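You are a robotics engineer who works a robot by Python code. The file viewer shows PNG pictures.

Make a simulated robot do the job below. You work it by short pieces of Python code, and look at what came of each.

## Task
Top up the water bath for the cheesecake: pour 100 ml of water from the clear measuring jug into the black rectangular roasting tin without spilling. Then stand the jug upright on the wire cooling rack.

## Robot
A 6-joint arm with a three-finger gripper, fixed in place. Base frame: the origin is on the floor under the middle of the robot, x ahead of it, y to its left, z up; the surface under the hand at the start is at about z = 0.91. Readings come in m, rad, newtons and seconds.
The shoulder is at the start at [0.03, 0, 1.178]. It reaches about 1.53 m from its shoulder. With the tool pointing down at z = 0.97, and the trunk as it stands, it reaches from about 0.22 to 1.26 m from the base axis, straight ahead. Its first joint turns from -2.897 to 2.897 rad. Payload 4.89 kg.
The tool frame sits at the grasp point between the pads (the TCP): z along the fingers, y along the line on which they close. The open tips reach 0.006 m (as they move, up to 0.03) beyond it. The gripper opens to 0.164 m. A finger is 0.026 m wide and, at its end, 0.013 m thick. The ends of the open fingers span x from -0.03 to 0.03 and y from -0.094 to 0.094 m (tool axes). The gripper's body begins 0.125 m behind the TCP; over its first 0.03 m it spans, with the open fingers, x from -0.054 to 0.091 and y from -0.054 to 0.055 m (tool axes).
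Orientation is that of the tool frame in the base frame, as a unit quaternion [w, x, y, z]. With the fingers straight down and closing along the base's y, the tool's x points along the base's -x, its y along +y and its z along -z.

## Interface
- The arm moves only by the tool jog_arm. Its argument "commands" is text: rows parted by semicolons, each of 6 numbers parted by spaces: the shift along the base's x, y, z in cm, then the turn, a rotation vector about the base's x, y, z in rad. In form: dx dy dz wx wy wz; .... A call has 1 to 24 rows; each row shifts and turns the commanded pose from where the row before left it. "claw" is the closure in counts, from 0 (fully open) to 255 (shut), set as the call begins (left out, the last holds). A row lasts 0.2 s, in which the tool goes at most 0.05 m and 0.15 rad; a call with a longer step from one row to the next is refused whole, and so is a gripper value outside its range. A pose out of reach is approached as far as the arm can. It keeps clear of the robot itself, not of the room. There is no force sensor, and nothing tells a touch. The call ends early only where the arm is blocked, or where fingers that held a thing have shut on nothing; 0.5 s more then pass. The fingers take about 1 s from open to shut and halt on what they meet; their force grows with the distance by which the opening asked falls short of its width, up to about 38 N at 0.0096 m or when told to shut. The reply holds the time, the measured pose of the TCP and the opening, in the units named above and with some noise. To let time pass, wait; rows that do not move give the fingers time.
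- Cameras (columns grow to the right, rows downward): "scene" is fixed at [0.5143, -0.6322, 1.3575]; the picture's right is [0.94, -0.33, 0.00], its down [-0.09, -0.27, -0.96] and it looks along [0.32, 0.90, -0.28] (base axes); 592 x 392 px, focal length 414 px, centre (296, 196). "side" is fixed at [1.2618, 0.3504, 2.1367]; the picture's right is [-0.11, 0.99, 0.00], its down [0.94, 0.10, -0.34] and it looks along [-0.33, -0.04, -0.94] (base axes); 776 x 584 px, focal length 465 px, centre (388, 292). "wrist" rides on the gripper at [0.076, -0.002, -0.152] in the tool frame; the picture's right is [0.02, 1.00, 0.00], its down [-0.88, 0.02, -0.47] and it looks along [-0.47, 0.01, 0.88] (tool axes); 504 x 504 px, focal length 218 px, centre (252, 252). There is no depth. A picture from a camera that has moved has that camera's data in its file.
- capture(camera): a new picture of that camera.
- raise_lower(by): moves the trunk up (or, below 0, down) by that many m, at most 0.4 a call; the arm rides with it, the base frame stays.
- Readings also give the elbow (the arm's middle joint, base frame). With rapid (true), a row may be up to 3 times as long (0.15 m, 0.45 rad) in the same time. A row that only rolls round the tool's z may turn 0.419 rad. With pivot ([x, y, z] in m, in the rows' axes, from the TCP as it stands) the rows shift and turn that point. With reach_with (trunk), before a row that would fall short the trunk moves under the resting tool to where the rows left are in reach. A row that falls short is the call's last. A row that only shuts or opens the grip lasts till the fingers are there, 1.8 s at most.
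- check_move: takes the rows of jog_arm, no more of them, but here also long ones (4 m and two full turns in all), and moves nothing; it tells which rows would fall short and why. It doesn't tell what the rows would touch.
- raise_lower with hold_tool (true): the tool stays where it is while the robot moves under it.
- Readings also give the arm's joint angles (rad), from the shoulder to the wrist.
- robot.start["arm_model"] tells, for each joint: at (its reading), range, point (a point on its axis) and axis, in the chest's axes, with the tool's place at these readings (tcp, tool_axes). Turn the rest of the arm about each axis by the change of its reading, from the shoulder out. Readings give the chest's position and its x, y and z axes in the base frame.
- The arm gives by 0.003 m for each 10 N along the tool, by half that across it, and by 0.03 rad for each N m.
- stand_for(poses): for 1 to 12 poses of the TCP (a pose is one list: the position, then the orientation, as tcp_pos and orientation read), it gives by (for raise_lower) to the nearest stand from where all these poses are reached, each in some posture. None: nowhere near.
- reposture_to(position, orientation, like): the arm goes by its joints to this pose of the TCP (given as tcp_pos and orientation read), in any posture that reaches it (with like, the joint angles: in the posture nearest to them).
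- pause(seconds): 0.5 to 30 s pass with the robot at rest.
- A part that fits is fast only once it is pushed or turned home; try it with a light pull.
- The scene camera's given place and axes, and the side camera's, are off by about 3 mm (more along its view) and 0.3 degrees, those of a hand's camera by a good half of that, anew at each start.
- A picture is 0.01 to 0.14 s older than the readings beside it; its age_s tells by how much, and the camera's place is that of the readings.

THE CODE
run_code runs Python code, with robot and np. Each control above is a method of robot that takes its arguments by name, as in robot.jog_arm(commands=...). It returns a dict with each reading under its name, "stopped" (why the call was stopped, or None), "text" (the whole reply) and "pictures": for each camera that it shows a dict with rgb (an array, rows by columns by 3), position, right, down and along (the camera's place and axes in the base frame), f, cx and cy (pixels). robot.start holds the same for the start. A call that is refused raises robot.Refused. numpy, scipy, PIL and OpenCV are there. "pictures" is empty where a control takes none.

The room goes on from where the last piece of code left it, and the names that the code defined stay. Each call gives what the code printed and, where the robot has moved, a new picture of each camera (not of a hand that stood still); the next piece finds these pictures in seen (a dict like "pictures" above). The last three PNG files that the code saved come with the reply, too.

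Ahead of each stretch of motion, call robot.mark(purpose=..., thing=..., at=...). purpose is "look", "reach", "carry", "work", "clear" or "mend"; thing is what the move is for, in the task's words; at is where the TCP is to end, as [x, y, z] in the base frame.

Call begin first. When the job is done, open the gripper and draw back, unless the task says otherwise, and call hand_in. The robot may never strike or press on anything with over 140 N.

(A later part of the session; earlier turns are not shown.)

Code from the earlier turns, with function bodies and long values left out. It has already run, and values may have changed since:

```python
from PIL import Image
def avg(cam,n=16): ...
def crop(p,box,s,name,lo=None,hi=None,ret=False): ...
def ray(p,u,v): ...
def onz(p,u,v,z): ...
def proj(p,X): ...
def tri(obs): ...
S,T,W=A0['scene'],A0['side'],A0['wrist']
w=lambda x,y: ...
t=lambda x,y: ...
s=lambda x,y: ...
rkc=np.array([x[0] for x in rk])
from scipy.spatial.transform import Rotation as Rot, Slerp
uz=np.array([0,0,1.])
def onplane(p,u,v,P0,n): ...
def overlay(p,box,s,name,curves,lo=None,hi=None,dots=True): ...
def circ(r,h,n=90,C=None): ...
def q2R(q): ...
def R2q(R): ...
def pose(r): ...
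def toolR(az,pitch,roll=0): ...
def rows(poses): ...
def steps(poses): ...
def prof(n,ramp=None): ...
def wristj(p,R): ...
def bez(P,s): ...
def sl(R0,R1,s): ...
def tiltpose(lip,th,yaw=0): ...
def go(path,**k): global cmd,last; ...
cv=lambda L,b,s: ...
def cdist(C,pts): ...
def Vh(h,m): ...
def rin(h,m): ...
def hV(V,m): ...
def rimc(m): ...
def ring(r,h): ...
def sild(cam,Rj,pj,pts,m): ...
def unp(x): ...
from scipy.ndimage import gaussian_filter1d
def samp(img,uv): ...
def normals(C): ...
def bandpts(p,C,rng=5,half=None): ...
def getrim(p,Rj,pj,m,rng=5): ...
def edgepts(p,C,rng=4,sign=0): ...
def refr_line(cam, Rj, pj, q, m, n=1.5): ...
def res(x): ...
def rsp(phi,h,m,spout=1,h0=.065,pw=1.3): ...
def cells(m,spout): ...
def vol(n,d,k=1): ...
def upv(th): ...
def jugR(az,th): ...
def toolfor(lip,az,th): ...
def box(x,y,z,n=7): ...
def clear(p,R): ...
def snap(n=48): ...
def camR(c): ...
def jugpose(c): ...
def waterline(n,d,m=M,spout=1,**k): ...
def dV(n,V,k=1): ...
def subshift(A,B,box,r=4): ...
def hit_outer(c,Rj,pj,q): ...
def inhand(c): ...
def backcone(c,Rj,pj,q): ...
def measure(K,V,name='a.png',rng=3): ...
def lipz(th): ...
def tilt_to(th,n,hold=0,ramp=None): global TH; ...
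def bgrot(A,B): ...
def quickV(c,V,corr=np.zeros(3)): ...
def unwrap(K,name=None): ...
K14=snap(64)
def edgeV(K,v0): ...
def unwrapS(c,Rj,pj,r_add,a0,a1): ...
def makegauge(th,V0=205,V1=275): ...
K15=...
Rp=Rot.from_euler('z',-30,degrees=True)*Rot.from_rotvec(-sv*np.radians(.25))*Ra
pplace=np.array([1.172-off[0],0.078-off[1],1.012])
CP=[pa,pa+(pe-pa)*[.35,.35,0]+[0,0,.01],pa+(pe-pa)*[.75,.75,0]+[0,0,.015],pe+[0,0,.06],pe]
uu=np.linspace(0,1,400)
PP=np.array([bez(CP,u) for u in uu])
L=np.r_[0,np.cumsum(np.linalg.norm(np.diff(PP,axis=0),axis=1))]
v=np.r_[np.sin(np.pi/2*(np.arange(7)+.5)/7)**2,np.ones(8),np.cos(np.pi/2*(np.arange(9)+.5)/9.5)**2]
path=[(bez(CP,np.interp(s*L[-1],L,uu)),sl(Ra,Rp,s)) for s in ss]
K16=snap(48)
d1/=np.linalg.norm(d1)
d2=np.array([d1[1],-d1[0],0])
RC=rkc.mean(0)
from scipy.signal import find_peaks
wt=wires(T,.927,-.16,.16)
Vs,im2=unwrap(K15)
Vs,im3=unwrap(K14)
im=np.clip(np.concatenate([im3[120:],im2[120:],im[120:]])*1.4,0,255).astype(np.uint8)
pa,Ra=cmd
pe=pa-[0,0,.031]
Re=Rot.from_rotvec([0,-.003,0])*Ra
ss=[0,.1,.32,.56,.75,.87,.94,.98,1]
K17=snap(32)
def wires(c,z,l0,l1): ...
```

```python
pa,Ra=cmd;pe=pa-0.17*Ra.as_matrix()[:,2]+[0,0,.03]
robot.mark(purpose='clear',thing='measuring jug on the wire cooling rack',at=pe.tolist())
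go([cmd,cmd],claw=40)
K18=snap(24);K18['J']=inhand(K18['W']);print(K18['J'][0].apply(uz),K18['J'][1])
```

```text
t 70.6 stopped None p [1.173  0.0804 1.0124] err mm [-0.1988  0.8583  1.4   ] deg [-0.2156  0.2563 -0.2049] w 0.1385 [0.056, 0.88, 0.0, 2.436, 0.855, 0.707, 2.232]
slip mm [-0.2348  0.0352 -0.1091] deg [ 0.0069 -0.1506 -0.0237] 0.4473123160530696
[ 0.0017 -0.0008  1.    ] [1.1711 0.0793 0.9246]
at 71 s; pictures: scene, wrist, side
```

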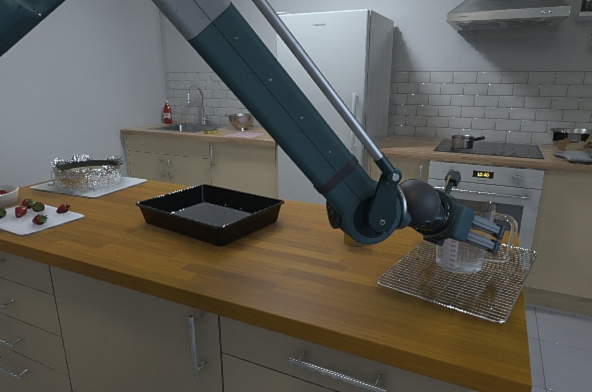

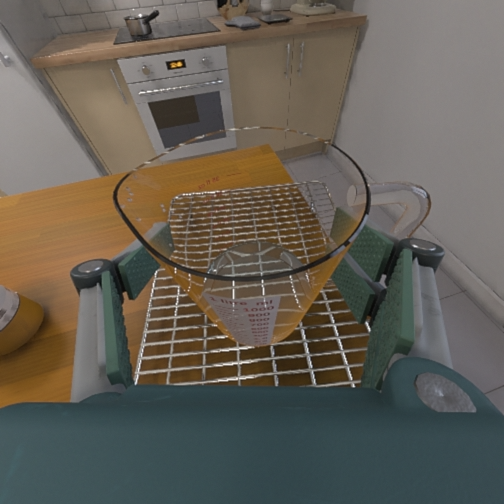

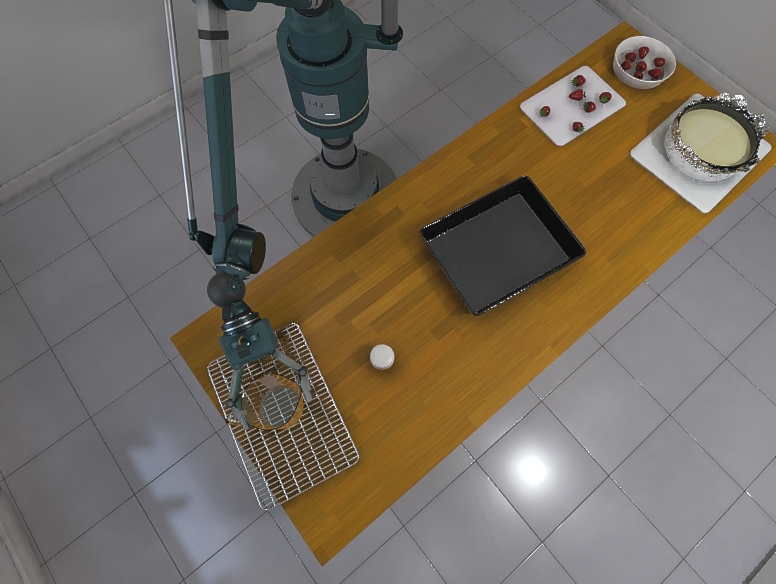

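```python
pa,Ra=cmd;pe=pa-0.21*Ra.as_matrix()[:,2]
robot.mark(purpose='clear',thing='measuring jug on the wire cooling rack',at=pe.tolist())
go([(pa+(pe-pa)*s,Ra) for s in prof(11,4)])
K19=snap(48)
D=np.abs(K19['T']['rgb']*T['rgb'][330:420,420:480].mean()/K19['T']['rgb'][330:420,420:480].mean()-T['rgb'])
crop(D*5,(150,0,776,584),2,'a.png')
crop(K19['S'],(420,195,530,285),10,'b.png',30,180)
crop(K19['W'],(180,100,340,260),7,'c.png',20,200)
```

```text
t 73.3 stopped None p [ 1.0081 -0.0126  1.1018] err mm [0.2141 2.4046 2.2976] deg [-0.1589  0.1649 -0.0697] w 0.1385 [0.192, 0.599, 0.0, 2.506, 0.944, 0.813, 2.11]
at 73 s; pictures: scene, wrist, side, a.png, b.png, c.png
```

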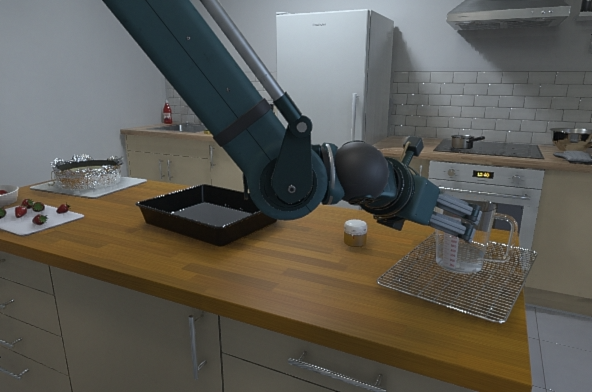

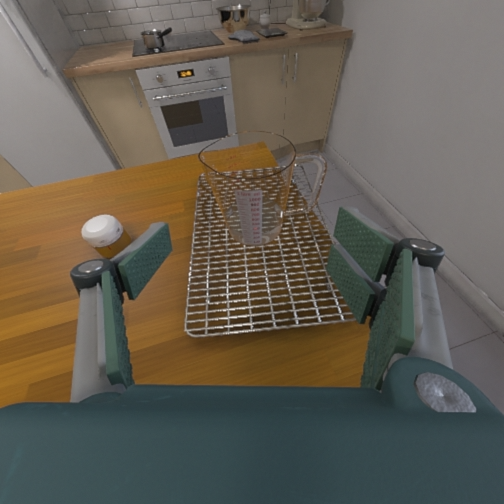

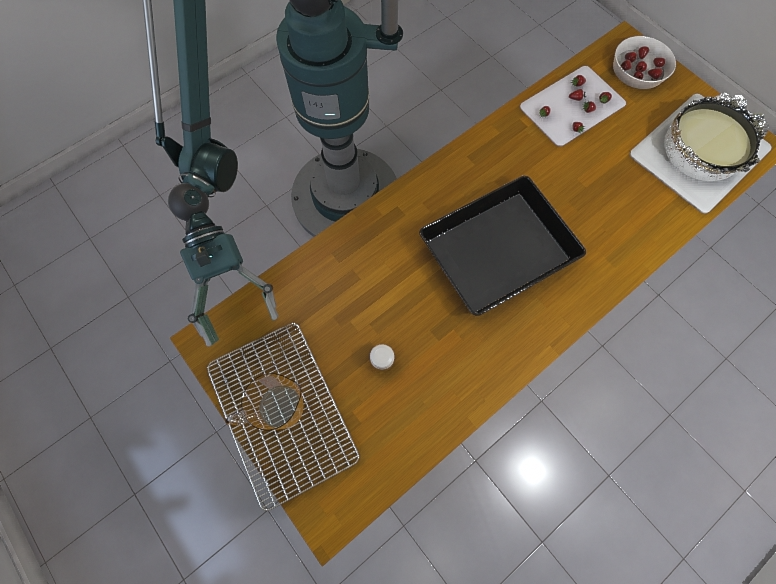

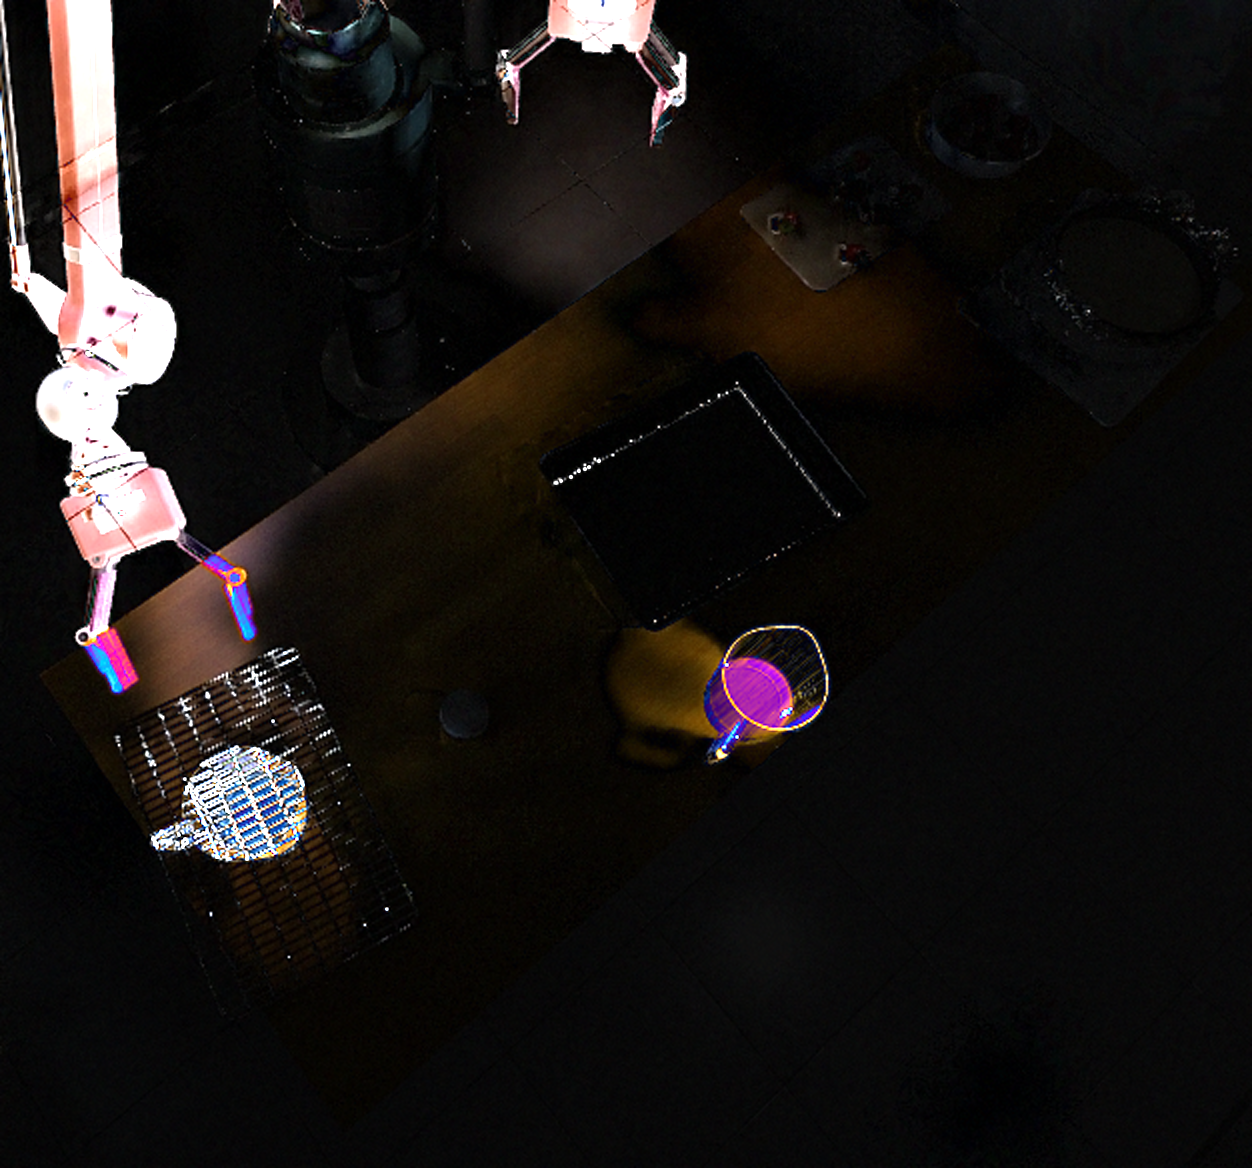

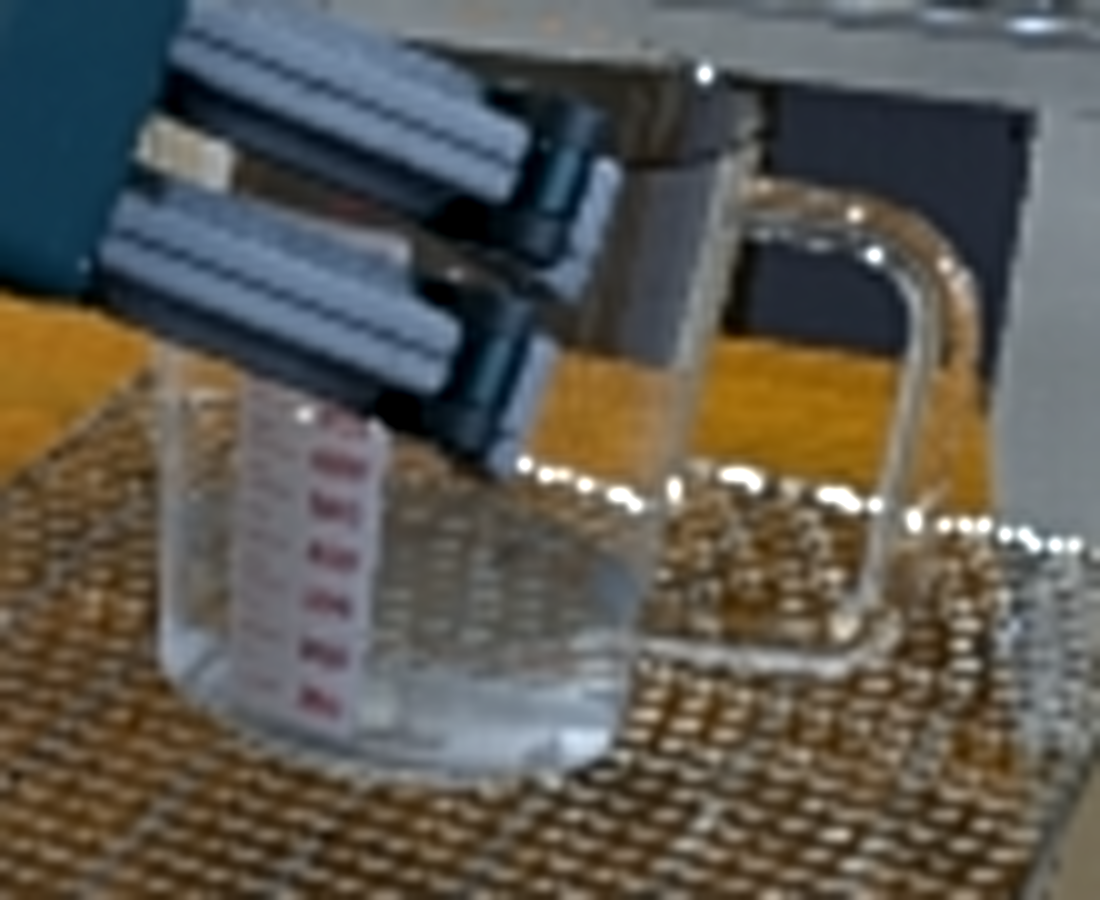

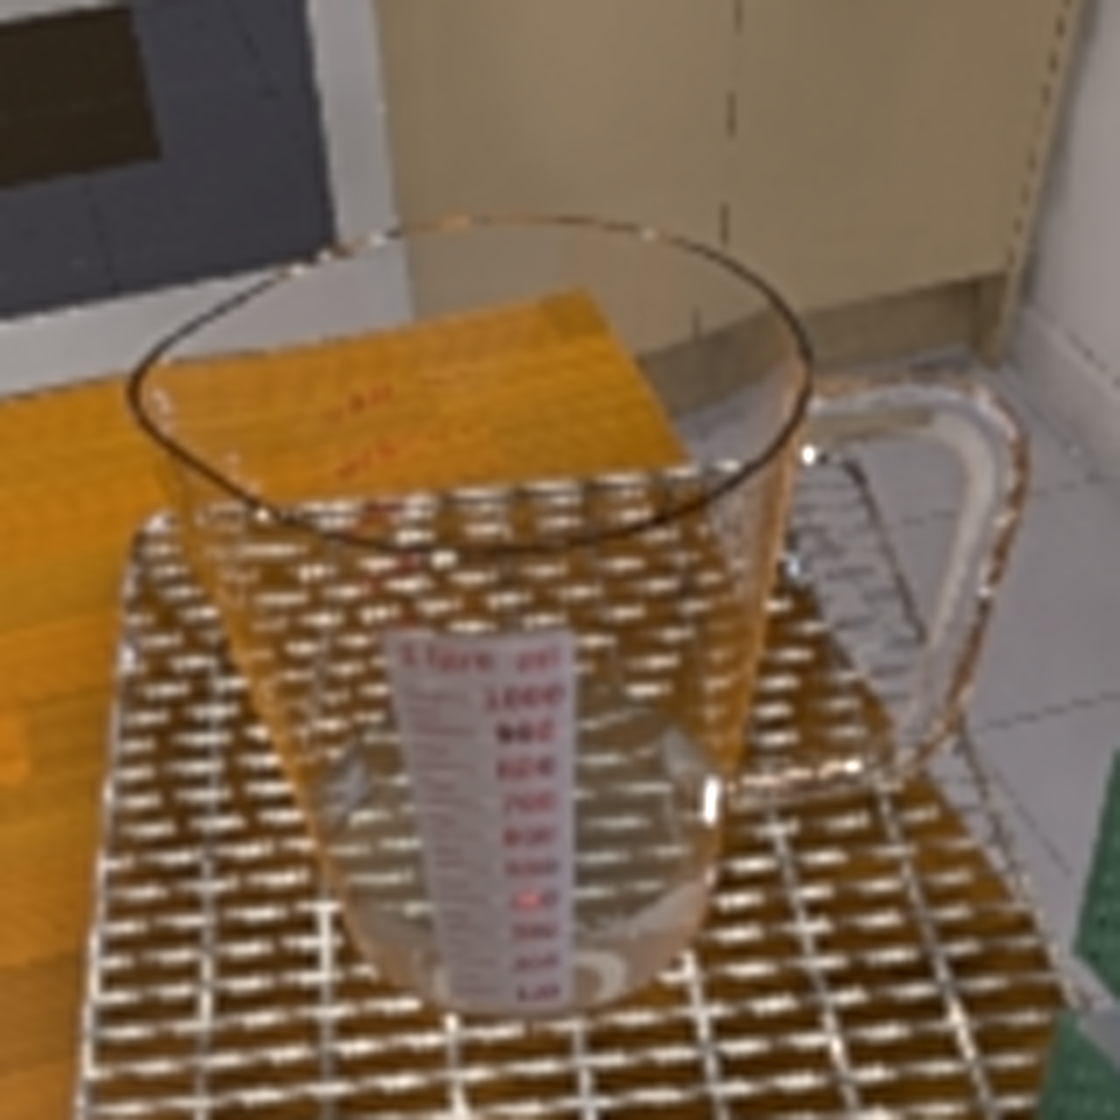

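Request:
hand_in()

```text
Handed in.
```

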